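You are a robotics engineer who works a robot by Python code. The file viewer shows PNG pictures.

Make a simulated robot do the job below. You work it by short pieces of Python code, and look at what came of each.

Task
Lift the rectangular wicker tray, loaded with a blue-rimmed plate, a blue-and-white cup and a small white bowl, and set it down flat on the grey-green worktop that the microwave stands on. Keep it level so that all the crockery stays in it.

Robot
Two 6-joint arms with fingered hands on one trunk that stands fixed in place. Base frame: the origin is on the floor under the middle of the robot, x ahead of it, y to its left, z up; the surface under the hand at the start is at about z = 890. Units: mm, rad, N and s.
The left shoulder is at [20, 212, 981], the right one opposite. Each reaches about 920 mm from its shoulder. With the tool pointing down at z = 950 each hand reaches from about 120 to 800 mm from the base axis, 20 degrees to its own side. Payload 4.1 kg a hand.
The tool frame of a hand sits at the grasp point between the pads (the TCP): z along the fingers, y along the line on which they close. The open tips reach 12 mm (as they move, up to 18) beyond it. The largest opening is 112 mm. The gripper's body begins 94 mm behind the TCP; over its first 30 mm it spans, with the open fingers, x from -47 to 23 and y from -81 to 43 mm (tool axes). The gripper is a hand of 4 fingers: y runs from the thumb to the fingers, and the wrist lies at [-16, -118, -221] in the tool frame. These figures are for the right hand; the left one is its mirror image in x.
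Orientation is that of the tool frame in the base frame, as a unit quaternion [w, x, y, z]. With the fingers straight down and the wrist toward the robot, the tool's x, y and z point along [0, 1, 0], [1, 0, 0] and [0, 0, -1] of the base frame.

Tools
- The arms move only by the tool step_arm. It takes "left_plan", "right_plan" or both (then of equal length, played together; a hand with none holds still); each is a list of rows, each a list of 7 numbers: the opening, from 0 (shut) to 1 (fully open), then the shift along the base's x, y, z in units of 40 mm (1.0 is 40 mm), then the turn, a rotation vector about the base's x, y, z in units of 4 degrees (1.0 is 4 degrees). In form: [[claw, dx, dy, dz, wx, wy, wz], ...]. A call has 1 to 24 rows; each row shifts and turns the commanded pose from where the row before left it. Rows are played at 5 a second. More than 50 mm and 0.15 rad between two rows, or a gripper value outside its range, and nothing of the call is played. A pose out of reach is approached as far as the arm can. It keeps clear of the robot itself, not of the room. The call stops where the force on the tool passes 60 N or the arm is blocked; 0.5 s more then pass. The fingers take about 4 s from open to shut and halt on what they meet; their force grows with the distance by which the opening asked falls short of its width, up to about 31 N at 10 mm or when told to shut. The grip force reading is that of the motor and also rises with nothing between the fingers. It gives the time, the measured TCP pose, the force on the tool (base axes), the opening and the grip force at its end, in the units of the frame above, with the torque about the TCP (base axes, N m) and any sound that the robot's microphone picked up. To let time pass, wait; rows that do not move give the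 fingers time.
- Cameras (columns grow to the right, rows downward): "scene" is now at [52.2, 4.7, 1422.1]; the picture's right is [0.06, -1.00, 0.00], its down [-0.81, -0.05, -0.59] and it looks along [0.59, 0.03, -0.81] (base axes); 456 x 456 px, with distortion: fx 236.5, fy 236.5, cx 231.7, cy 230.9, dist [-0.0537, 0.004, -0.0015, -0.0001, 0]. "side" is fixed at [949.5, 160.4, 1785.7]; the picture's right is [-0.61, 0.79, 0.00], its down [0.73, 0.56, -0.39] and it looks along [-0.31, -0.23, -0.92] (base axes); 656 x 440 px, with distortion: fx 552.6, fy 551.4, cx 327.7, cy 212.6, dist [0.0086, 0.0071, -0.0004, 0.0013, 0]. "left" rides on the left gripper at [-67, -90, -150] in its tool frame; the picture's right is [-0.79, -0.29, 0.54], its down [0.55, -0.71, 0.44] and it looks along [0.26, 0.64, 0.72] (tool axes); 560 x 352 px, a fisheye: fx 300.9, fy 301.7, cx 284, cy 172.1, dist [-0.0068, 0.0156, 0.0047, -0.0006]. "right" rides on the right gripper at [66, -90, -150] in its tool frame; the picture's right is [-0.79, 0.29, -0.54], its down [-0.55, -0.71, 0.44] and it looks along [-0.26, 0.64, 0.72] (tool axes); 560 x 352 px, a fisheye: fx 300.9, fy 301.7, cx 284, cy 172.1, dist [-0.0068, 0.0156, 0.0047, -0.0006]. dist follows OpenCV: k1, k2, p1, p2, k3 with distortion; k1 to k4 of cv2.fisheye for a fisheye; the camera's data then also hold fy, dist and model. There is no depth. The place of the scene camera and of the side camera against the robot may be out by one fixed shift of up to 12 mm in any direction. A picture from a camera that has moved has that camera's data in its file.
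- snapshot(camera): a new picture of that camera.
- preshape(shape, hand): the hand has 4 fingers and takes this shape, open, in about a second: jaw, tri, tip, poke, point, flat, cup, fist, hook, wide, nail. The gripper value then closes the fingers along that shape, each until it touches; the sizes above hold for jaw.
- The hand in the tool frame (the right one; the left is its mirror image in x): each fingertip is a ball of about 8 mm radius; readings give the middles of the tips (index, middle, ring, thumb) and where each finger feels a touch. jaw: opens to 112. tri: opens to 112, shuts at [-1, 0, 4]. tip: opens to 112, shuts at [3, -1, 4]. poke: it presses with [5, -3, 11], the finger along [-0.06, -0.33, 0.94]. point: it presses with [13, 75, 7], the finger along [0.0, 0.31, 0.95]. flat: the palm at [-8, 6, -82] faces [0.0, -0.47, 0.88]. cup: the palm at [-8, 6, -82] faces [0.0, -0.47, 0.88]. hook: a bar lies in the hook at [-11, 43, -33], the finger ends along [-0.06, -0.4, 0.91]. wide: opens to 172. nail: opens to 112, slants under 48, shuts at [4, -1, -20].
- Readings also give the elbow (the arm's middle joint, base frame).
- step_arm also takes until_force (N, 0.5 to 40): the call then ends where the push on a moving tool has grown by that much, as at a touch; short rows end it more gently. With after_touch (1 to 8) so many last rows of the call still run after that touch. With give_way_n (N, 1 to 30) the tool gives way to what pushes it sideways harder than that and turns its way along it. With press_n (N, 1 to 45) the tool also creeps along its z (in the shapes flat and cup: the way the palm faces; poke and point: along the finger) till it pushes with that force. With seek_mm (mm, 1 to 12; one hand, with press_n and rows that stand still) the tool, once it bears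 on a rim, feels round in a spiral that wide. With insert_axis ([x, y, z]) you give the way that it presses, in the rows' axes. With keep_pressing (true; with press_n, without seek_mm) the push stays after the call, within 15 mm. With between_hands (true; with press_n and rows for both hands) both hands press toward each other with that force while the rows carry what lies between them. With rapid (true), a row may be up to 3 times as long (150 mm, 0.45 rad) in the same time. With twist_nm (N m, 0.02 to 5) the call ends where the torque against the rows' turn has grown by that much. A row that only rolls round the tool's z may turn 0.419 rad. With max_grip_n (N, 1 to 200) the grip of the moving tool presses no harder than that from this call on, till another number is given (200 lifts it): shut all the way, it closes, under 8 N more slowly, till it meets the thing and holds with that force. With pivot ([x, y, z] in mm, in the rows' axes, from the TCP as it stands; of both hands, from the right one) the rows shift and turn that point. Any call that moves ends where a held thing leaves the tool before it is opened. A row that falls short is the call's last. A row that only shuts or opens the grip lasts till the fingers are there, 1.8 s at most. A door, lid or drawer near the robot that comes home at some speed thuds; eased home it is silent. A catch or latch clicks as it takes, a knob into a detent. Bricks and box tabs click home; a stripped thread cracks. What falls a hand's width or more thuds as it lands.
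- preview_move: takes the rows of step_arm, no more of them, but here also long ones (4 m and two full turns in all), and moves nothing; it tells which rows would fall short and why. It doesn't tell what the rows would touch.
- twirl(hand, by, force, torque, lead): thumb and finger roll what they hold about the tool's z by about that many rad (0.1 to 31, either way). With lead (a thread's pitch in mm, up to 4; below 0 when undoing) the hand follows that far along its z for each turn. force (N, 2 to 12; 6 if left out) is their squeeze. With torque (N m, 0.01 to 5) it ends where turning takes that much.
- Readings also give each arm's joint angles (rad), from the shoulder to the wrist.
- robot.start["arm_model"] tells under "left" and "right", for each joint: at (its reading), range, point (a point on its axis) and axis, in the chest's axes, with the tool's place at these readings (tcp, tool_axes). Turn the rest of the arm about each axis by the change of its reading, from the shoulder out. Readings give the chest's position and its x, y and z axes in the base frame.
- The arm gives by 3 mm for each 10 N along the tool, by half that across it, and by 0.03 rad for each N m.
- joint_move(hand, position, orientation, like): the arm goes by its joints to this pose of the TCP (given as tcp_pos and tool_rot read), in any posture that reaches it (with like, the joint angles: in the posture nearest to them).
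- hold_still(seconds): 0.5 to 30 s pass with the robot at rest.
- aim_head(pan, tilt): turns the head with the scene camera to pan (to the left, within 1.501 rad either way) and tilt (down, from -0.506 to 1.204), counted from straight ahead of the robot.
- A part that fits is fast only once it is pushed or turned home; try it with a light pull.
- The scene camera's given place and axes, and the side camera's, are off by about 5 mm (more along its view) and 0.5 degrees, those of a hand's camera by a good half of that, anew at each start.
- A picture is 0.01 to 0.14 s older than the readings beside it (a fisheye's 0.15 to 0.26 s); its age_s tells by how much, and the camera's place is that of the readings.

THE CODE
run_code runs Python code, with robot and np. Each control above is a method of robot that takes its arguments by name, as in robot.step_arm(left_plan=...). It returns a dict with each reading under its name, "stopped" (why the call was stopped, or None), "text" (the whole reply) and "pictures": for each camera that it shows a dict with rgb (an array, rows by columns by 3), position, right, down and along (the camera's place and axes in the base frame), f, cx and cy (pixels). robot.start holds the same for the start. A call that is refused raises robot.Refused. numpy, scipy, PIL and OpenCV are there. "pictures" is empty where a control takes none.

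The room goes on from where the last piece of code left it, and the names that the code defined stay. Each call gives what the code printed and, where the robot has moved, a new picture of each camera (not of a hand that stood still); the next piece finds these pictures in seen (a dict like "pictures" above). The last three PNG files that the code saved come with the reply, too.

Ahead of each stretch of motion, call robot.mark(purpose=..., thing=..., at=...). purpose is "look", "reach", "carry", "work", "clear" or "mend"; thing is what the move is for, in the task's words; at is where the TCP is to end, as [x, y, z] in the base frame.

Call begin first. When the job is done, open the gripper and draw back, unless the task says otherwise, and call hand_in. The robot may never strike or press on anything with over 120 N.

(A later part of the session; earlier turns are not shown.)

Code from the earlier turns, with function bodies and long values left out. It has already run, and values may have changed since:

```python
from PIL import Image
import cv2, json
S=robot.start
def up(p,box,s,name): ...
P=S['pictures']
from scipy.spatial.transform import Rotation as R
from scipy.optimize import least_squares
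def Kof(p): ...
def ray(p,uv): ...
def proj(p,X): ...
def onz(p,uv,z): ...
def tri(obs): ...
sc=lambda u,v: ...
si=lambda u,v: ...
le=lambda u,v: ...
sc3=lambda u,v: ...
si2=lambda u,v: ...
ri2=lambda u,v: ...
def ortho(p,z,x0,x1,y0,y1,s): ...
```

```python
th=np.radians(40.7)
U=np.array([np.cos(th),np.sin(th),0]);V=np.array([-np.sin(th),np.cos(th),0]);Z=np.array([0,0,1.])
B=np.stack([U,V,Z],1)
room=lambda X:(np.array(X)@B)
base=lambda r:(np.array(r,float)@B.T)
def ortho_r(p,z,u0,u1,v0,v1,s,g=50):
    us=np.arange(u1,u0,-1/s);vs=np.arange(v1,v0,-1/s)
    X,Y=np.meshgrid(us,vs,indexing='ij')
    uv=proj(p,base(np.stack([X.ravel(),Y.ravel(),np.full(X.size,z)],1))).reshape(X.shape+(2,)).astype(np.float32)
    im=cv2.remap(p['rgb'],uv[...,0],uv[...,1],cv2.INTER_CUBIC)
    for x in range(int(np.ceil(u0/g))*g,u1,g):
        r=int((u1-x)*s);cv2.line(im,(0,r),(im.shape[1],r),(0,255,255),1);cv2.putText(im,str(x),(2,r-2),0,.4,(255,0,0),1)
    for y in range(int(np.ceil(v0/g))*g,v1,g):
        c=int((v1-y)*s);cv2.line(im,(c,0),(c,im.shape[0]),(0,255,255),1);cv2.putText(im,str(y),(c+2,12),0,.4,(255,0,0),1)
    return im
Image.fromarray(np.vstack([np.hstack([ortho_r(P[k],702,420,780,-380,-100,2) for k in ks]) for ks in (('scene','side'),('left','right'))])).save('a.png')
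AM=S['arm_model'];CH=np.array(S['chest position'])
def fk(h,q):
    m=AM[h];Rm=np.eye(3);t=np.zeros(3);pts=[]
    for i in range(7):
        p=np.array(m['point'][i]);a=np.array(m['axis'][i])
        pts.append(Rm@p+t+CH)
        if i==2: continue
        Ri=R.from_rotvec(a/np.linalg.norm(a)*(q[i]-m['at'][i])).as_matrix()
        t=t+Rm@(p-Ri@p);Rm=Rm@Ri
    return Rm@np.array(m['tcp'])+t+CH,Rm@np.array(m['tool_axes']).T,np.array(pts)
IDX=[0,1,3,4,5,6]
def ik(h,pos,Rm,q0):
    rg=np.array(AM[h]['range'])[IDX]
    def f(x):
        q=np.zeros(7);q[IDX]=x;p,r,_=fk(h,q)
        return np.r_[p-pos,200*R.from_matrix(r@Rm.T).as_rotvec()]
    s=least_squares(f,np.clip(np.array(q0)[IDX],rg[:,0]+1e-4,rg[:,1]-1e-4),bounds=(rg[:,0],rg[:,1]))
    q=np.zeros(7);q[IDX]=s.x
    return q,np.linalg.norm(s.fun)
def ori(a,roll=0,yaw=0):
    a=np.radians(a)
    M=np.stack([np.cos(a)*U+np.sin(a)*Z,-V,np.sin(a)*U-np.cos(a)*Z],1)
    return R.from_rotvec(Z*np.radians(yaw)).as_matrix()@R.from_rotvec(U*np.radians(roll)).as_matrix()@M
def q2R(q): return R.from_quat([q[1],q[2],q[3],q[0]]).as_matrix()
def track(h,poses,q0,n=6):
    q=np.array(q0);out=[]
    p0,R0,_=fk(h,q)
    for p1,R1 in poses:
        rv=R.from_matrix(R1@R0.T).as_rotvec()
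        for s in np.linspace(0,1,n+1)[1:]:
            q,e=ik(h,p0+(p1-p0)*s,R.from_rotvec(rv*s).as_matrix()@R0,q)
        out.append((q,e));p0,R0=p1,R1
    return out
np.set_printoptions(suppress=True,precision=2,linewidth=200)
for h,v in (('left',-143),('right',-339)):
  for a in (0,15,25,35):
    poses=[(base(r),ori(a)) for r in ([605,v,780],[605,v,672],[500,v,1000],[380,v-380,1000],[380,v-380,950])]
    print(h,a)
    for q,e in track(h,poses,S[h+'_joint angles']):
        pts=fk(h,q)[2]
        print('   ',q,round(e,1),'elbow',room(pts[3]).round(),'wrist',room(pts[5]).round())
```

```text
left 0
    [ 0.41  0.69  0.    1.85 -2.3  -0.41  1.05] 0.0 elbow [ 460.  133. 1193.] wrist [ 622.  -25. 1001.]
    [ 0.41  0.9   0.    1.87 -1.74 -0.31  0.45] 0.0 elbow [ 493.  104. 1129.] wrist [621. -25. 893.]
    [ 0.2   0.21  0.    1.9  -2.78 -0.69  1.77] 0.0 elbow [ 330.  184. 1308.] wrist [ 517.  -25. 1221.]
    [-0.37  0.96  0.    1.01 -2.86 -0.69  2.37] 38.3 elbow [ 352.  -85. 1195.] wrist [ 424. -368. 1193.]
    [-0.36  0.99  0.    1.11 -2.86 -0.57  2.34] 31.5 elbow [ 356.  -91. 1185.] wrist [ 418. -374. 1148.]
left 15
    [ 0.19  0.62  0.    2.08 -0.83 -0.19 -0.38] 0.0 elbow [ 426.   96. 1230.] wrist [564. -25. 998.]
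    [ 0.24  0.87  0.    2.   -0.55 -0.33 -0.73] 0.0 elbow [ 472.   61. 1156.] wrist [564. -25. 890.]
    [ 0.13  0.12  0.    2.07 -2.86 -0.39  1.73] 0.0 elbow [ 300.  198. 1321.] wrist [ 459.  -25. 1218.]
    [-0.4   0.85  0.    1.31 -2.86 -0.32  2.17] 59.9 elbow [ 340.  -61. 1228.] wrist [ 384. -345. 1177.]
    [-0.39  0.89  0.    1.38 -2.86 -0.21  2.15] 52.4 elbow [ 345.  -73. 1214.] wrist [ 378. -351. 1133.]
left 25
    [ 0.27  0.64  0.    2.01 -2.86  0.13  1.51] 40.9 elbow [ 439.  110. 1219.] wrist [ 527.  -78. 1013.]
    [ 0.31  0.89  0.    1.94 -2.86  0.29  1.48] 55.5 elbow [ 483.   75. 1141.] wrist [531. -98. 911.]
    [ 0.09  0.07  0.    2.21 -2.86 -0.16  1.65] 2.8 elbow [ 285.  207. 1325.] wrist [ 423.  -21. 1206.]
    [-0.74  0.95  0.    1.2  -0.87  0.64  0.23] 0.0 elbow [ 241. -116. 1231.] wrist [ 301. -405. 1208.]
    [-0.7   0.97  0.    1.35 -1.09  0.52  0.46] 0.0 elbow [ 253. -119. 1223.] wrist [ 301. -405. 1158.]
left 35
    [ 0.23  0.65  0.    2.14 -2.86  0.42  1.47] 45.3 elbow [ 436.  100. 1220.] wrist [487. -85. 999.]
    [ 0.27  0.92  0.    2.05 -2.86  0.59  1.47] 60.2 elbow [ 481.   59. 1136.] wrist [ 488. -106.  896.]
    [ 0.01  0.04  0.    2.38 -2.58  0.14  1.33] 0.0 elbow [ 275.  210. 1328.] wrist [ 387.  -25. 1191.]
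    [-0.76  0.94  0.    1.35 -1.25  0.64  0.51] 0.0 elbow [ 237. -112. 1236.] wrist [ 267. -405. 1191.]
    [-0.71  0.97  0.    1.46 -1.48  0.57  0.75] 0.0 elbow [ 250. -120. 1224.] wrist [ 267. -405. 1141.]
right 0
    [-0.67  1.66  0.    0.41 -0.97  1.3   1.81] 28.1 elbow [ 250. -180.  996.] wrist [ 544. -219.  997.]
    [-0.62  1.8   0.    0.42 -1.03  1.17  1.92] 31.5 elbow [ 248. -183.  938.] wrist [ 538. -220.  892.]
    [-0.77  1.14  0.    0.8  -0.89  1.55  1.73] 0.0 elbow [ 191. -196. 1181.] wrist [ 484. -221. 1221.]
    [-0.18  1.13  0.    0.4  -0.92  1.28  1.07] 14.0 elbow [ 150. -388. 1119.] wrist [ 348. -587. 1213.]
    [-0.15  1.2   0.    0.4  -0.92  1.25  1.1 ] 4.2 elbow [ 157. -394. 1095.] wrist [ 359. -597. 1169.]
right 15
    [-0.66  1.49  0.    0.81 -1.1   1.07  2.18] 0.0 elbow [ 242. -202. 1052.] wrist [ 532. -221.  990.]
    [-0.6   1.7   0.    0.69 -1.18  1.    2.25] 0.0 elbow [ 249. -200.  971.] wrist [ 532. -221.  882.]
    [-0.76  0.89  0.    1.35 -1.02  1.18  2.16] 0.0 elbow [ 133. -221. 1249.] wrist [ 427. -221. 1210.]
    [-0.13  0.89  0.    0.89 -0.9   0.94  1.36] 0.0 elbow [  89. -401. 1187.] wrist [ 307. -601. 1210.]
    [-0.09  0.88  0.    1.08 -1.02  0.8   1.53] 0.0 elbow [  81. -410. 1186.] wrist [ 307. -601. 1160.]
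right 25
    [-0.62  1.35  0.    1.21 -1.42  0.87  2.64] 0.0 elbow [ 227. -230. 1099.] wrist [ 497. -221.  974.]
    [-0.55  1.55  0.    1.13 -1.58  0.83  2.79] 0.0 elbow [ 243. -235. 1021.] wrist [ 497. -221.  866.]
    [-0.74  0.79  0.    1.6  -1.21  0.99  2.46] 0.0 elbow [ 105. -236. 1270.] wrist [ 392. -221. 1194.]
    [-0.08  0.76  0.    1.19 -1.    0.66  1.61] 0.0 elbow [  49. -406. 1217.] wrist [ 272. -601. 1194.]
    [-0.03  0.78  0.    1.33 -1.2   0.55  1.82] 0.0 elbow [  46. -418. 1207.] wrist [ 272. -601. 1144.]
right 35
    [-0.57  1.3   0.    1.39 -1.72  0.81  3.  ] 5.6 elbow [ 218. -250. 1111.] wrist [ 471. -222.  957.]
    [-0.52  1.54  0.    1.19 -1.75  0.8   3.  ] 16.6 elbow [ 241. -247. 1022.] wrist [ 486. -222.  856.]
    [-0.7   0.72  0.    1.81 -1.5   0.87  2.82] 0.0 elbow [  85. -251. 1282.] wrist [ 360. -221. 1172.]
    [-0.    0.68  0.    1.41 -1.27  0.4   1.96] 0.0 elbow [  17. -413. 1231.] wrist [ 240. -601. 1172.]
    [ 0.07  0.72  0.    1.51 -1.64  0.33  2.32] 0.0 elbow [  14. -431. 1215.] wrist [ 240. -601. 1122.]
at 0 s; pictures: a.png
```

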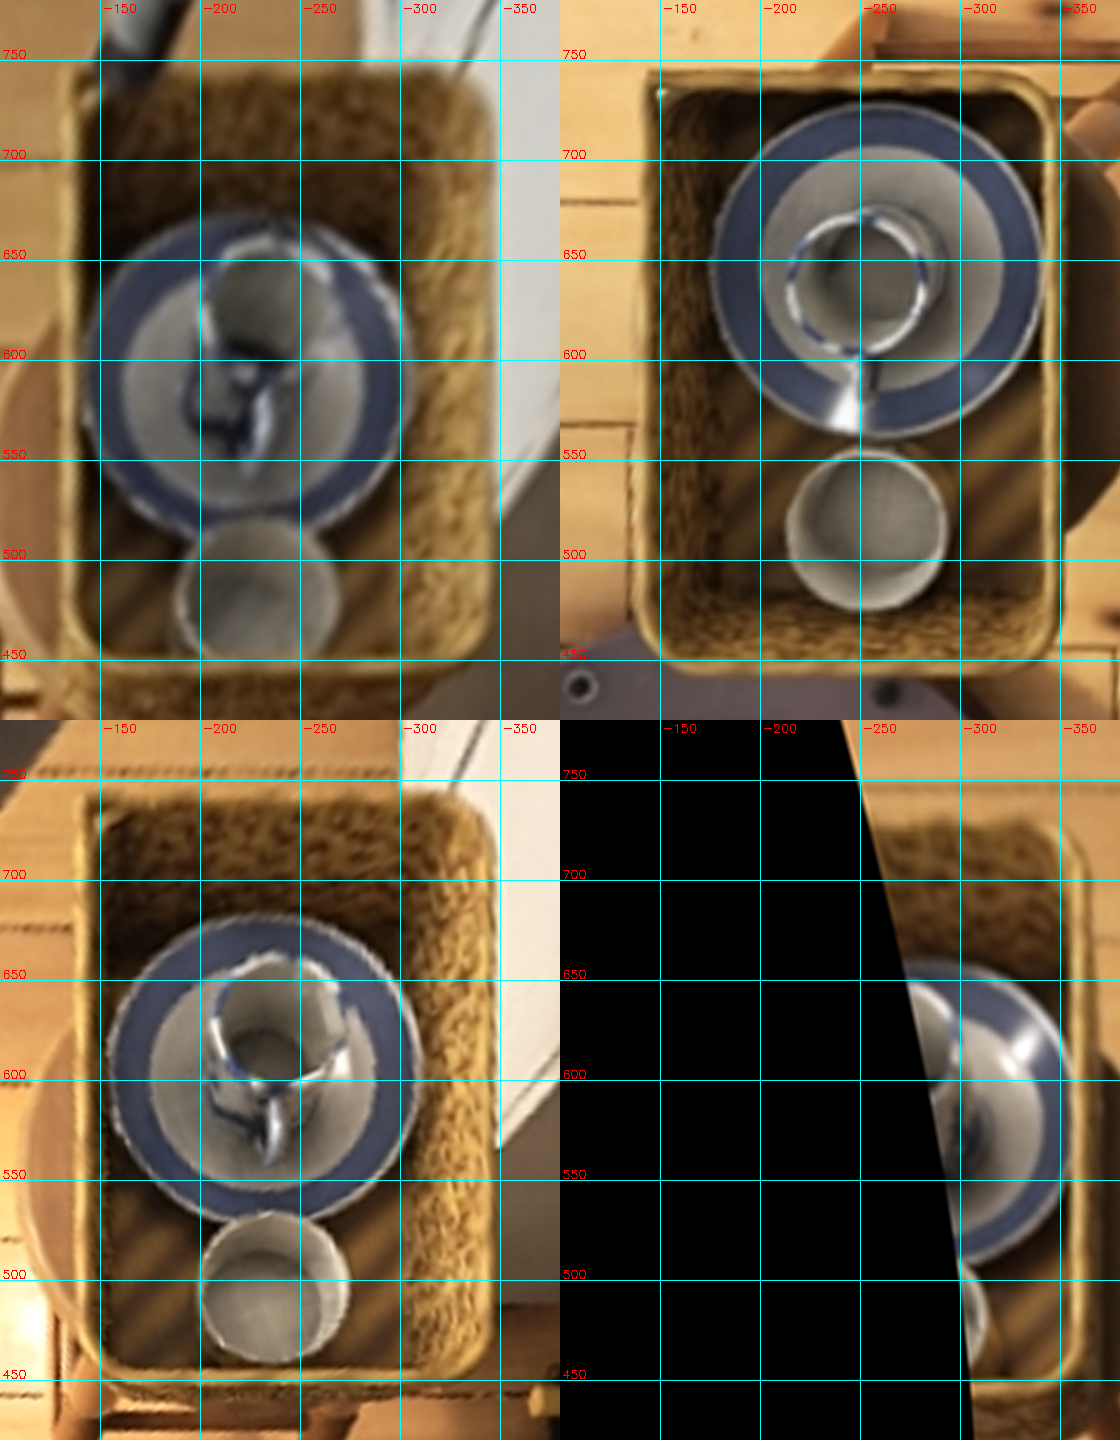

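```python
def carry_pts(v,z0=677,u0=603,du=-210,dv=-392):
    return [[u0,v,z0],[u0-10,v,z0+100],[u0-50,v-20,z0+220],[u0-90,v-70,z0+320],[u0+du*.75,v+dv*.6,z0+325],[u0+du,v+dv,z0+310],[u0+du,v+dv,z0+275]]
for a in (-15,-8,0,8,15):
  for roll in (0,-6,-12):
    q=np.array([0.41,0.9,0,1.87,1.4,0.31,-2.69]);o=[]
    for r in carry_pts(-141):
        q,e=ik('left',base(r),ori(a,roll),q);o.append(np.r_[q,e])
    o=np.array(o)
    print(a,roll,'elb',o[:,3].min().round(2),'q4',o[:,4],'q5',o[:,5],'q6',o[[0,-1],6],'err',o[:,7].max().round(1))
print(room(ori(0,-10)[:,2]))
for a in (15,20,25):
  for roll in (0,5):
    q=np.array([-0.55,1.55,0,1.13,-1.58,.83,2.79]);o=[]
    for r in carry_pts(-343):
        q,e=ik('right',base(r),ori(a,roll),q);o.append(np.r_[q,e])
    o=np.array(o)
    print(a,roll,'elb',o[:,3],'q4',o[:,4],'q5',o[:,5],'q6',o[[0,-1],6],'err',o[:,7].max().round(1))
up(P['left'],(0,0,560,352),3,'a.png')
up(P['right'],(0,0,200,352),4,'b.png')
```

```text
-15 0 elb 0.19 q4 [0.51 0.47 0.4  0.32 0.23 0.13 0.14] q5 [0.8  0.86 0.93 1.03 0.98 1.25 1.23] q6 [-1.49 -0.32] err 12.5
-15 -6 elb 0.31 q4 [0.65 0.6  0.54 0.44 0.34 0.2  0.23] q5 [0.84 0.88 0.92 0.98 0.86 1.15 0.98] q6 [-1.65 -0.43] err 0.0
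-15 -12 elb 0.68 q4 [0.77 0.73 0.68 0.58 0.48 0.31 0.35] q5 [0.89 0.92 0.93 0.95 0.77 0.87 0.78] q6 [-1.8  -0.58] err 0.0
-8 0 elb 0.22 q4 [0.55 0.47 0.36 0.24 0.11 0.02 0.03] q5 [0.63 0.7  0.78 0.89 0.85 1.22 1.15] q6 [-1.61 -0.32] err 6.2
-8 -6 elb 0.6 q4 [0.72 0.64 0.53 0.38 0.22 0.09 0.11] q5 [0.68 0.73 0.77 0.83 0.72 0.94 0.82] q6 [-1.8 -0.4] err 0.0
-8 -12 elb 0.84 q4 [0.86 0.79 0.69 0.54 0.38 0.18 0.22] q5 [0.75 0.78 0.79 0.8  0.62 0.72 0.63] q6 [-1.97 -0.53] err 0.0
0 0 elb 0.42 q4 [ 0.65  0.5   0.3   0.12 -0.06 -0.11 -0.12] q5 [0.45 0.51 0.59 0.73 0.71 1.09 0.9 ] q6 [-1.78 -0.28] err 0.0
0 -6 elb 0.81 q4 [ 0.87  0.72  0.52  0.28  0.04 -0.08 -0.08] q5 [0.52 0.55 0.59 0.66 0.56 0.77 0.65] q6 [-2.03 -0.31] err 0.0
0 -12 elb 1.01 q4 [ 1.03  0.91  0.74  0.48  0.2  -0.02 -0.01] q5 [0.61 0.62 0.61 0.62 0.44 0.55 0.45] q6 [-2.22 -0.38] err 0.0
8 0 elb 0.72 q4 [ 0.87  0.58  0.21 -0.06 -0.3  -0.29 -0.32] q5 [0.29 0.32 0.39 0.55 0.56 0.88 0.74] q6 [-2.09 -0.17] err 0.0
8 -6 elb 1.0 q4 [ 1.13  0.89  0.52  0.13 -0.27 -0.32 -0.37] q5 [0.4  0.4  0.4  0.47 0.4  0.62 0.5 ] q6 [-2.38 -0.1 ] err 0.0
8 -12 elb 1.2 q4 [ 1.29  1.12  0.83  0.39 -0.19 -0.38 -0.5 ] q5 [0.51 0.49 0.45 0.43 0.24 0.38 0.27] q6 [-2.58  0.04] err 0.0
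15 0 elb 0.91 q4 [ 1.3   0.77  0.02 -0.32 -0.61 -0.49 -0.56] q5 [0.22 0.19 0.19 0.39 0.46 0.75 0.63] q6 [-2.61  0.  ] err 0.0
15 -6 elb 1.16 q4 [ 1.52  1.17  0.56 -0.14 -0.83 -0.62 -0.77] q5 [0.35 0.3  0.24 0.29 0.26 0.51 0.4 ] q6 [-2.87  0.23] err 0.0
15 -12 elb 1.4 q4 [ 1.61  1.41  1.    0.23 -2.15 -0.99 -1.49] q5 [0.48 0.43 0.32 0.24 0.02 0.27 0.18] q6 [-3.    0.93] err 0.2
[-0.   -0.17 -0.98]
15 0 elb [0.74 0.97 1.2  1.2  1.21 0.63 0.84] q4 [-1.19 -1.16 -1.11 -1.03 -1.06 -0.83 -0.92] q5 [0.99 1.03 1.07 1.14 0.98 1.01 0.88] q6 [2.28 1.38] err 0.0
15 5 elb [0.71 0.93 1.14 1.12 1.08 0.37 0.37] q4 [-1.09 -1.05 -1.   -0.92 -0.91 -0.7  -0.69] q5 [0.96 1.   1.05 1.15 1.03 1.14 1.12] q6 [2.19 1.1 ] err 7.6
20 0 elb [0.99 1.16 1.35 1.35 1.35 0.88 1.02] q4 [-1.39 -1.31 -1.22 -1.12 -1.14 -0.88 -0.98] q5 [0.88 0.93 0.97 1.03 0.86 0.83 0.73] q6 [2.55 1.52] err 0.0
20 5 elb [0.98 1.13 1.3  1.28 1.23 0.52 0.78] q4 [-1.29 -1.2  -1.11 -1.   -0.96 -0.67 -0.75] q5 [0.83 0.88 0.94 1.03 0.9  1.04 0.87] q6 [2.48 1.3 ] err 0.0
25 0 elb [1.15 1.3  1.48 1.48 1.47 1.04 1.16] q4 [-1.59 -1.48 -1.36 -1.23 -1.24 -0.94 -1.07] q5 [0.83 0.86 0.89 0.93 0.75 0.69 0.6 ] q6 [2.8  1.66] err 0.0
25 5 elb [1.15 1.29 1.44 1.42 1.37 0.82 0.97] q4 [-1.51 -1.38 -1.25 -1.1  -1.05 -0.71 -0.8 ] q5 [0.76 0.8  0.85 0.92 0.77 0.83 0.71] q6 [2.74 1.42] err 0.0
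at 0 s; pictures: a.png, b.png
```

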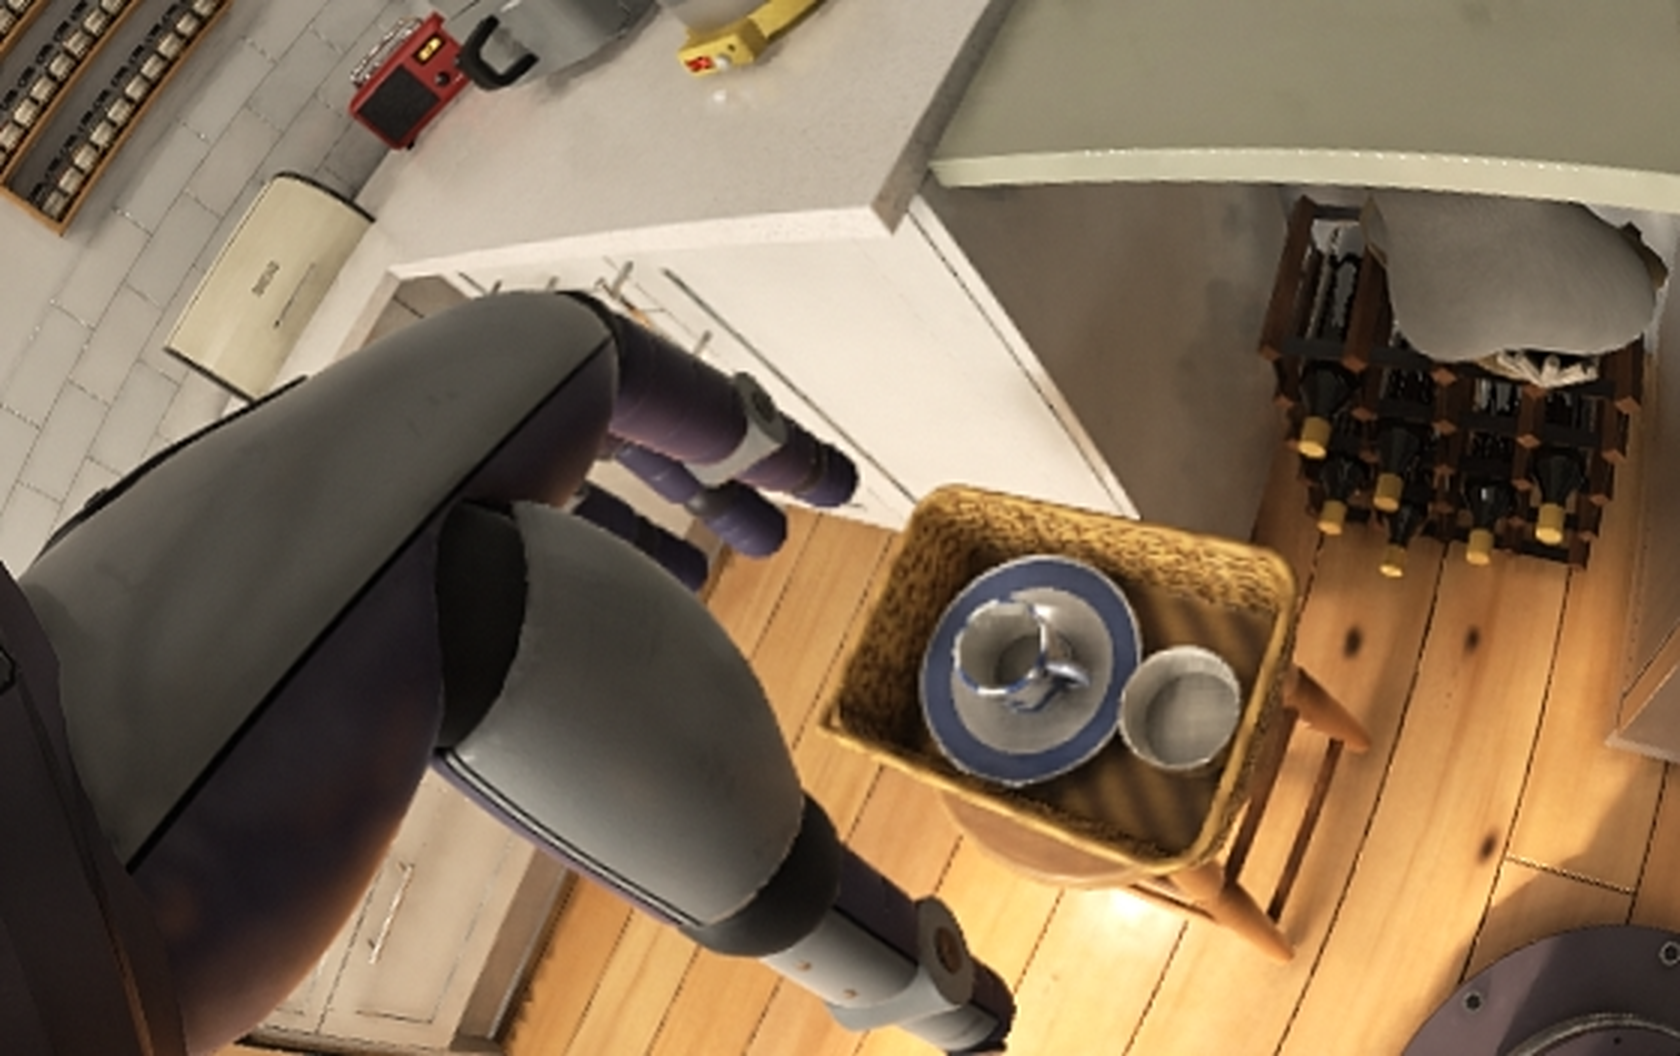

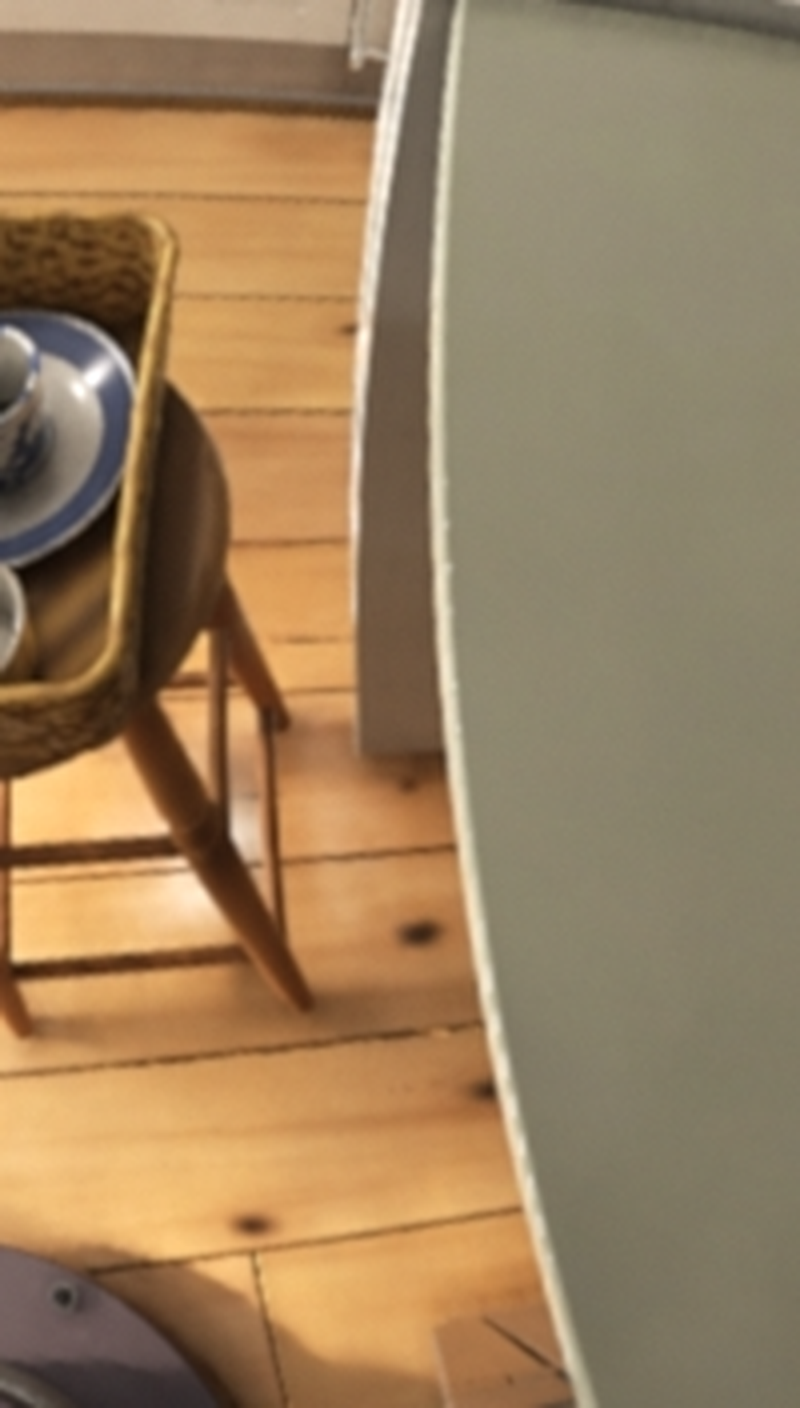

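```python
le3=lambda u,v:(P['left'],(u/3-.5,v/3-.5))
ri4=lambda u,v:(P['right'],(u/4-.5,v/4-.5))
for o in ([sc3(743,829),le3(1353,640),ri4(419,933)],[sc3(810,875),le3(1471,638),ri4(490,1090)],[sc3(713,885),le3(1365,748),ri4(308,1008)],[sc3(595,975),le3(1290,957),ri4(24,1035)]):
    print([room(onz(*x,0)).round() for x in o],tri(o))
from scipy.interpolate import CubicSpline, PchipInterpolator
def smooth(n):
    s=np.linspace(0,1,n+1)[1:];return s*s*(3-2*s)
def spline(pts,s):
    pts=np.array(pts,float);d=np.r_[0,np.cumsum(np.linalg.norm(np.diff(pts,axis=0),axis=1))];d/=d[-1]
    return PchipInterpolator(d,pts)(s)
def rows(p0,R0,ps,Rs,claws):
    out=[]
    for p,Rm,c in zip(ps,Rs,claws):
        out.append([float(c),*((p-p0)/40).tolist(),*(np.degrees(R.from_matrix(Rm@R0.T).as_rotvec())/4).tolist()]);p0,R0=p,Rm
    return out
def slerp(R0,R1,s):
    rv=R.from_matrix(R1@R0.T).as_rotvec();return [R.from_rotvec(rv*k).as_matrix()@R0 for k in s]
G={'left':ori(0,-6),'right':ori(20,2)}
n=20;s=smooth(n);plan={};Q={}
way={'left':[[530,-138,960],[603,-134,765]],'right':[[390,-420,1010],[520,-348,880],[590,-345,765]]}
for h in ('left','right'):
    p0=np.array(S[h+'_tcp_pos']);R0=q2R(S[h+'_tool_rot'])
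    ps=base(spline([room(p0)]+way[h],s));Rs=slerp(R0,G[h],s)
    plan[h]=rows(p0,R0,ps,Rs,np.maximum(.42,1-np.arange(1,n+1)*.045))
    q=np.array(S[h+'_joint angles']);Q[h]=[]
    for p,Rm in zip(ps,Rs):
        q,e=ik(h,p,Rm,q);Q[h].append(q);pts=fk(h,q)[2]
        print(h,room(p).round(),q,round(e,1),room(pts[3]).round(),room(pts[5]).round())
    a=np.array(plan[h]);print(np.linalg.norm(a[:,1:4],axis=1).max()*40,np.linalg.norm(a[:,4:],axis=1).max()*4)
print(robot.preview_move(left_plan=plan['left'],right_plan=plan['right'])['text'])
```

```text
[array([ 514., -518.,    0.]), array([ 514., -520.,    0.]), array([ 514., -527.,    0.])] (array([737.6, -60.7, -22.4]), [2.2, 1.9, 1.2])
[array([ 347., -563.,    0.]), array([ 353., -561.,    0.]), array([ 351., -572.,    0.])] (array([ 643.2, -204.4,  -33.7]), [1.1, 1.8, 1.4])
[array([ 454., -388.,    0.]), array([ 454., -382.,    0.]), array([ 451., -404.,    0.])] (array([610.7,   0.3, -51.1]), [5.7, 7.2, 3.9])
[array([449., -93.,   0.]), array([450., -97.,   0.]), array([ 450., -113.,    0.])] (array([411.5, 226.9, -50.2]), [3.5, 4.5, 2.7])
left [ 441. -151. 1068.] [-0.52  0.01  0.    2.17 -0.94  0.72  1.05] 0.0 [ 249.  209. 1337.] [ 363.  -60. 1289.]
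left [ 447. -150. 1063.] [-0.49  0.01  0.    2.18 -0.94  0.69  1.02] 0.0 [ 251.  209. 1336.] [ 370.  -58. 1284.]
left [ 455. -149. 1055.] [-0.45  0.01  0.    2.19 -0.94  0.63  0.98] 0.0 [ 253.  207. 1336.] [ 380.  -53. 1275.]
left [ 466. -147. 1044.] [-0.39  0.02  0.    2.2  -0.95  0.56  0.92] 0.0 [ 257.  204. 1335.] [ 394.  -48. 1263.]
left [ 479. -145. 1030.] [-0.32  0.04  0.    2.21 -0.94  0.48  0.84] 0.0 [ 263.  200. 1334.] [ 411.  -42. 1249.]
left [ 493. -143. 1014.] [-0.25  0.07  0.    2.21 -0.92  0.39  0.74] 0.0 [ 271.  194. 1333.] [ 430.  -35. 1232.]
left [ 507. -141.  996.] [-0.19  0.1   0.    2.21 -0.87  0.31  0.6 ] 0.0 [ 281.  186. 1330.] [ 450.  -28. 1213.]
left [ 520. -139.  976.] [-0.13  0.15  0.    2.19 -0.75  0.24  0.39] 0.0 [ 295.  175. 1326.] [ 470.  -22. 1193.]
left [ 533. -138.  955.] [-0.09  0.2   0.    2.13 -0.49  0.2   0.06] 0.0 [ 310.  162. 1320.] [ 489.  -16. 1170.]
left [ 545. -137.  932.] [-0.04  0.27  0.    2.04 -0.12  0.22 -0.39] 0.0 [ 328.  148. 1311.] [ 508.  -11. 1147.]
left [ 556. -136.  909.] [ 0.02  0.33  0.    1.94  0.19  0.27 -0.79] 0.0 [ 349.  137. 1299.] [ 527.   -7. 1123.]
left [ 566. -136.  886.] [ 0.09  0.4   0.    1.87  0.39  0.32 -1.09] 0.0 [ 370.  128. 1284.] [ 544.   -3. 1098.]
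left [ 576. -135.  863.] [ 0.14  0.46  0.    1.8   0.53  0.37 -1.3 ] 0.0 [ 390.  122. 1269.] [ 561.    0. 1074.]
left [ 583. -135.  841.] [ 0.19  0.52  0.    1.75  0.61  0.42 -1.46] 0.0 [ 408.  116. 1252.] [ 576.    2. 1051.]
left [ 590. -134.  820.] [ 0.23  0.58  0.    1.7   0.66  0.46 -1.58] 0.0 [ 424.  111. 1236.] [ 589.    4. 1030.]
left [ 595. -134.  802.] [ 0.25  0.63  0.    1.66  0.69  0.5  -1.67] 0.0 [ 436.  107. 1221.] [ 600.    5. 1011.]
left [ 599. -134.  787.] [ 0.28  0.67  0.    1.62  0.71  0.53 -1.74] 0.0 [ 446.  104. 1208.] [608.   6. 995.]
left [ 601. -134.  775.] [ 0.29  0.71  0.    1.59  0.72  0.55 -1.78] 0.0 [ 454.  102. 1198.] [614.   6. 983.]
left [ 603. -134.  768.] [ 0.3   0.73  0.    1.58  0.72  0.57 -1.81] 0.0 [ 458.  100. 1191.] [618.   7. 976.]
left [ 603. -134.  765.] [ 0.3   0.73  0.    1.57  0.72  0.57 -1.81] 0.0 [ 459.  100. 1189.] [619.   7. 973.]
25.74134678276903 3.7156898255109096
right [ 220. -571. 1064.] [-0.17  0.2   0.    1.76 -0.66  0.65  0.48] 0.0 [-109. -325. 1322.] [ 120. -507. 1286.]
right [ 229. -562. 1064.] [-0.19  0.21  0.    1.78 -0.7   0.65  0.56] 0.0 [-107. -323. 1323.] [ 129. -496. 1285.]
right [ 243. -548. 1063.] [-0.23  0.21  0.    1.81 -0.77  0.65  0.69] 0.0 [-103. -320. 1324.] [ 142. -480. 1283.]
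right [ 262. -529. 1060.] [-0.28  0.23  0.    1.85 -0.85  0.65  0.85] 0.0 [ -95. -317. 1325.] [ 160. -460. 1279.]
right [ 284. -508. 1055.] [-0.33  0.26  0.    1.88 -0.94  0.65  1.03] 0.0 [ -83. -314. 1325.] [ 182. -436. 1273.]
right [ 309. -485. 1046.] [-0.39  0.3   0.    1.9  -1.03  0.67  1.23] 0.0 [ -67. -311. 1324.] [ 206. -410. 1264.]
right [ 336. -461. 1036.] [-0.44  0.35  0.    1.91 -1.11  0.69  1.42] 0.0 [ -45. -307. 1321.] [ 233. -383. 1252.]
right [ 364. -439. 1023.] [-0.49  0.42  0.    1.9  -1.17  0.71  1.6 ] 0.0 [ -20. -302. 1316.] [ 262. -357. 1238.]
right [ 393. -418. 1008.] [-0.54  0.5   0.    1.87 -1.21  0.74  1.76] 0.0 [   9. -295. 1308.] [ 291. -333. 1222.]
right [ 422. -397.  988.] [-0.57  0.59  0.    1.83 -1.25  0.77  1.92] 0.0 [  41. -287. 1297.] [ 321. -309. 1201.]
right [ 452. -378.  961.] [-0.6   0.69  0.    1.79 -1.29  0.79  2.07] 0.0 [  74. -278. 1281.] [ 351. -285. 1173.]
right [ 479. -361.  931.] [-0.62  0.79  0.    1.73 -1.32  0.81  2.2 ] 0.0 [ 107. -268. 1260.] [ 380. -266. 1141.]
right [ 505. -351.  900.] [-0.63  0.9   0.    1.66 -1.34  0.83  2.3 ] 0.0 [ 137. -260. 1235.] [ 406. -252. 1109.]
right [ 527. -348.  871.] [-0.63  1.    0.    1.57 -1.34  0.84  2.37] 0.0 [ 162. -254. 1209.] [ 430. -246. 1080.]
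right [ 545. -346.  844.] [-0.62  1.09  0.    1.48 -1.34  0.85  2.42] 0.0 [ 182. -250. 1182.] [ 450. -242. 1052.]
right [ 561. -346.  819.] [-0.62  1.17  0.    1.39 -1.34  0.86  2.46] 0.0 [ 199. -245. 1156.] [ 467. -239. 1026.]
right [ 573. -345.  797.] [-0.61  1.25  0.    1.31 -1.32  0.87  2.48] 0.0 [ 212. -240. 1132.] [ 480. -237. 1004.]
right [ 582. -345.  780.] [-0.61  1.31  0.    1.24 -1.31  0.88  2.49] 0.0 [ 221. -236. 1112.] [ 490. -235.  986.]
right [ 588. -345.  769.] [-0.61  1.34  0.    1.19 -1.3   0.89  2.5 ] 0.0 [ 226. -234. 1099.] [ 497. -234.  975.]
right [ 590. -345.  765.] [-0.61  1.36  0.    1.18 -1.3   0.89  2.5 ] 0.0 [ 228. -233. 1094.] [ 499. -234.  971.]
44.46764600347775 3.986060930268687
every row is in reach
left fingertips at the last pose, as now bent (base frame): [[575.0, 237.0, 766.0], [593.0, 251.0, 767.0], [611.0, 266.0, 771.0], [502.0, 341.0, 755.0]]
right fingertips at the last pose, as now bent (base frame): [[723.0, 84.0, 763.0], [707.0, 70.0, 755.0], [690.0, 55.0, 751.0], [631.0, 173.0, 765.0]]
at 0 s; pictures: scene, side
```

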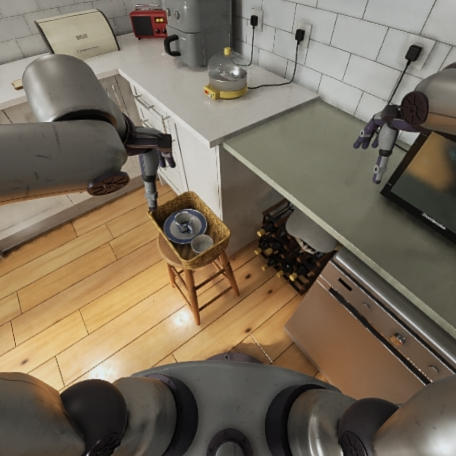

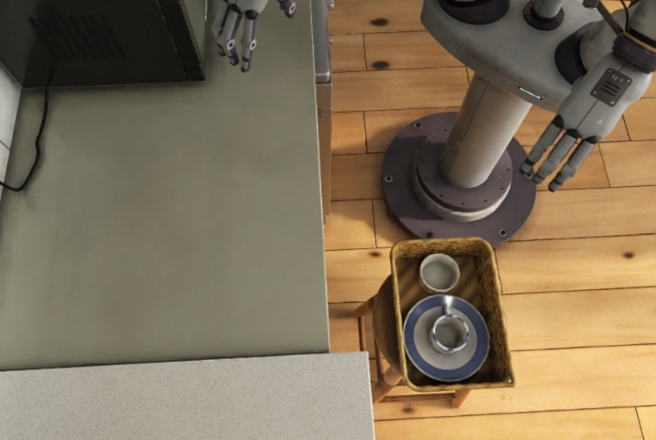

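```python
h='left';p0=np.array(S[h+'_tcp_pos']);R0=q2R(S[h+'_tool_rot'])
for wy in ([[530,-138,960],[603,-134,765]],[[565,-138,985],[603,-134,765]]):
  for pw in (0.7,1,1.5,2,3):
    ps=base(spline([room(p0)]+wy,s));Rs=slerp(R0,G[h],s**pw)
    q=np.array(S[h+'_joint angles']);o=[q]
    for p,Rm in zip(ps,Rs):
        q,e=ik(h,p,Rm,q);o.append(q)
    o=np.array(o);print(pw,o[:,5].min().round(2),np.abs(np.diff(o,axis=0)).max(0),o[-1])
```

```text
0.7 0.29 [0.06 0.06 0.   0.07 0.25 0.08 0.33] [ 0.3   0.73  0.    1.57  0.72  0.57 -1.81]
1 0.2 [0.07 0.07 0.   0.1  0.37 0.09 0.45] [ 0.3   0.73  0.    1.57  0.72  0.57 -1.81]
1.5 -0.44 [0.11 0.06 0.   0.04 0.43 0.12 0.48] [ 0.44  0.7   0.    1.95 -1.92 -0.44  0.63]
2 -0.44 [0.19 0.07 0.   0.09 1.94 0.15 1.85] [ 0.44  0.7   0.    1.95 -1.92 -0.44  0.63]
3 -0.44 [0.21 0.07 0.   0.12 2.6  0.13 2.5 ] [ 0.44  0.7   0.    1.95 -1.92 -0.44  0.63]
0.7 0.44 [0.07 0.06 0.   0.07 0.18 0.06 0.27] [ 0.3   0.73  0.    1.57  0.72  0.57 -1.81]
1 0.37 [0.07 0.06 0.   0.05 0.19 0.07 0.27] [ 0.3   0.73  0.    1.57  0.72  0.57 -1.81]
1.5 0.27 [0.07 0.06 0.   0.07 0.27 0.07 0.36] [ 0.3   0.73  0.    1.57  0.72  0.57 -1.81]
2 0.19 [0.07 0.06 0.   0.09 0.41 0.07 0.49] [ 0.3   0.73  0.    1.57  0.72  0.57 -1.81]
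3 -0.44 [0.17 0.06 0.   0.08 1.48 0.16 1.43] [ 0.44  0.7   0.    1.95 -1.92 -0.44  0.63]
at 0 s; pictures: none, as the robot has not moved
```

```python
way['left']=[[565,-138,985],[603,-133,765]]
ps=base(spline([room(p0)]+way['left'],s));Rs=slerp(R0,G['left'],s**0.8)
plan['left']=rows(p0,R0,ps,Rs,np.maximum(.42,1-np.arange(1,n+1)*.045))
robot.mark(purpose='reach',thing='rectangular wicker tray',at=base([603,-143,677]).tolist())
r=robot.step_arm(left_plan=plan['left'],right_plan=plan['right'])
print(r['text'])
def rep(r):
    for h in ('left','right'):
        print(h,'pos',room(r[h+'_tcp_pos']).round(1),'rot err',room(np.degrees(R.from_matrix(q2R(r[h+'_tool_rot'])@G[h].T).as_rotvec())).round(2),'F',room(r[h+'_contact_force']).round(1),'T',room(r[h+'_torque']).round(2),'w',r[h+'_width'],r[h+'_finger_force'])
rep(r)
```

```text
t: 4.5
left_tcp_pos: [543.5, 293.5, 763.1]
left_tool_rot: [0.05, 0.937, 0.346, 0.017]
left_contact_force: [-0.6, 0.0, -0.1]
left_torque: [0.03, 0.02, -0.01]
left_width: 47.1
left_finger_force: 0.1
left_shape: jaw
left_fingertips: [[-8.9, 30.9, 4.7], [11.2, 31.4, 4.9], [31.4, 32.1, -0.1], [-0.6, -32.6, 3.0]]
left_joint angles: [0.309, 0.735, 0.0, 1.571, 0.723, 0.574, -1.82]
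left_elbow: [283.4, 375.5, 1189.2]
right_tcp_pos: [671.4, 123.7, 764.9]
right_tool_rot: [-0.078, 0.924, 0.341, 0.154]
right_contact_force: [0.8, -0.5, -0.1]
right_torque: [-0.02, -0.04, 0.0]
right_width: 46.5
right_finger_force: 0.2
right_shape: jaw
right_fingertips: [[9.4, 31.9, 4.8], [-10.9, 31.4, 4.5], [-31.9, 32.2, -0.2], [0.5, -31.7, 3.6]]
right_joint angles: [-0.607, 1.353, 0.0, 1.185, -1.299, 0.885, 2.496]
right_elbow: [325.7, -28.2, 1096.4]
left joints allow a turn about the tool's z of: [2.094, -0.524]
right joints allow a turn about the tool's z of: [0.349, -1.047]
chest position: [-0.5, -0.4, 980.7]
chest axes: [[1.0, 0.0, 0.0], [0.0, 1.0, 0.0], [0.0, 0.0, 1.0]]
head pan, tilt: [0.058, 0.942]
left pos [ 603.4 -131.9  763.1] rot err [-0.05  0.16 -0.17] F [-0.5  0.4 -0.1] T [ 0.04 -0.   -0.01] w 47.1 0.1
right pos [ 589.7 -344.   764.9] rot err [0.24 0.24 0.21] F [ 0.3 -0.9 -0.1] T [-0.04 -0.02  0.  ] w 46.5 0.2
at 4 s; pictures: scene, right, left, side
```

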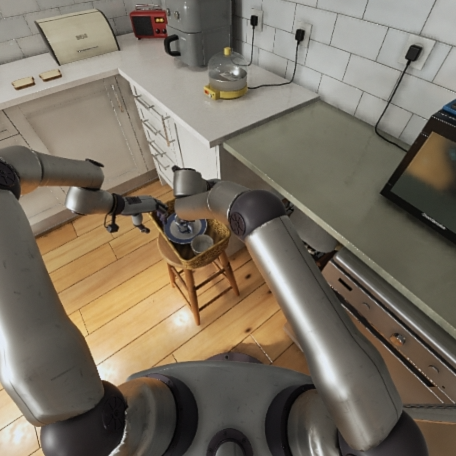

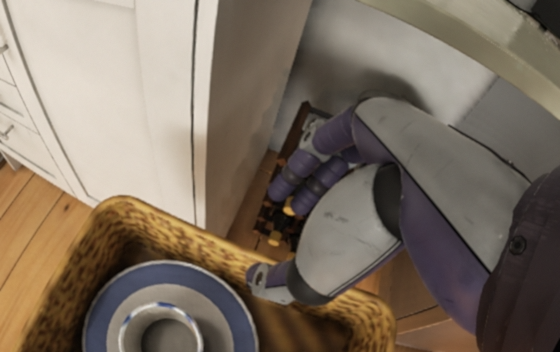

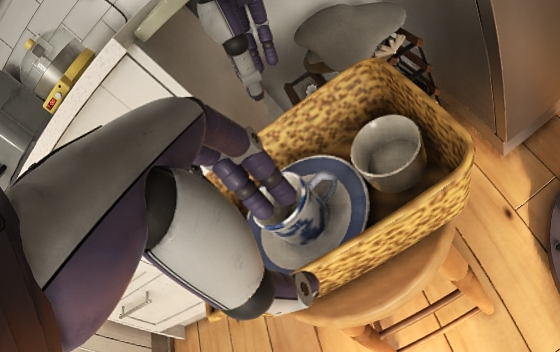

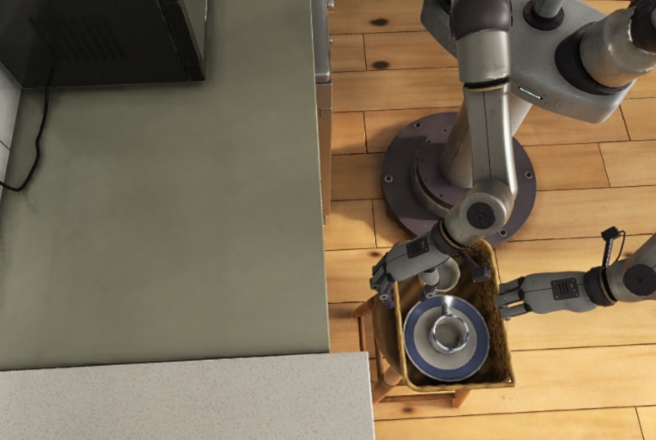

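```python
P1=dict(seen)
Image.fromarray(np.vstack([np.hstack([ortho_r(P1[k],702,420,780,-380,-100,2) for k in ks]) for ks in (('left','right','side'),)])).save('a.png')
def rrect(uc,vc,L,W,rad,z):
    o=[]
    for k,(su,sv) in enumerate(((1,1),(-1,1),(-1,-1),(1,-1))):
        for a in np.linspace(k*np.pi/2,(k+1)*np.pi/2,8):
            o.append([uc+su*(L/2-rad)+rad*np.cos(a),vc+sv*(W/2-rad)+rad*np.sin(a),z])
    o=np.array(o+[o[0]]);return np.vstack([np.linspace(a,b,int(np.linalg.norm(a-b)/4)+2) for a,b in zip(o[:-1],o[1:])])
circ=lambda u,v,rad,z:np.array([[u+rad*np.cos(a),v+rad*np.sin(a),z] for a in np.linspace(0,6.283,60)])
def overlay(p,curves,s,name,box=None):
    im=cv2.resize(p['rgb'],None,fx=s,fy=s,interpolation=cv2.INTER_CUBIC)
    for c,col in curves:
        for uv in proj(p,base(c)):
            cv2.circle(im,tuple(int(round(x)) for x in (uv+.5)*s-.5),1 if len(c)>10 else 4,col,-1)
    if box: im=im[box[1]*s:box[3]*s,box[0]*s:box[2]*s]
    Image.fromarray(im).save(name)
def tips(r): return np.vstack([room(np.array(r[h+'_fingertips'])@q2R(r[h+'_tool_rot']).T+np.array(r[h+'_tcp_pos'])) for h in ('left','right')])
cv=[(rrect(594,-243,292,203,28,702),(0,255,255)),(rrect(594,-243,284,194,28,615),(255,0,255)),(circ(636,-242,35,688),(0,255,0)),(circ(636,-242,88,634),(0,255,0)),(circ(506,-242,42,661),(0,255,0)),(tips(r),(255,0,0))]
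overlay(P1['left'],cv,3,'b.png');overlay(P1['right'],cv,3,'c.png')
```

```text
at 4 s; pictures: a.png, b.png, c.png
```

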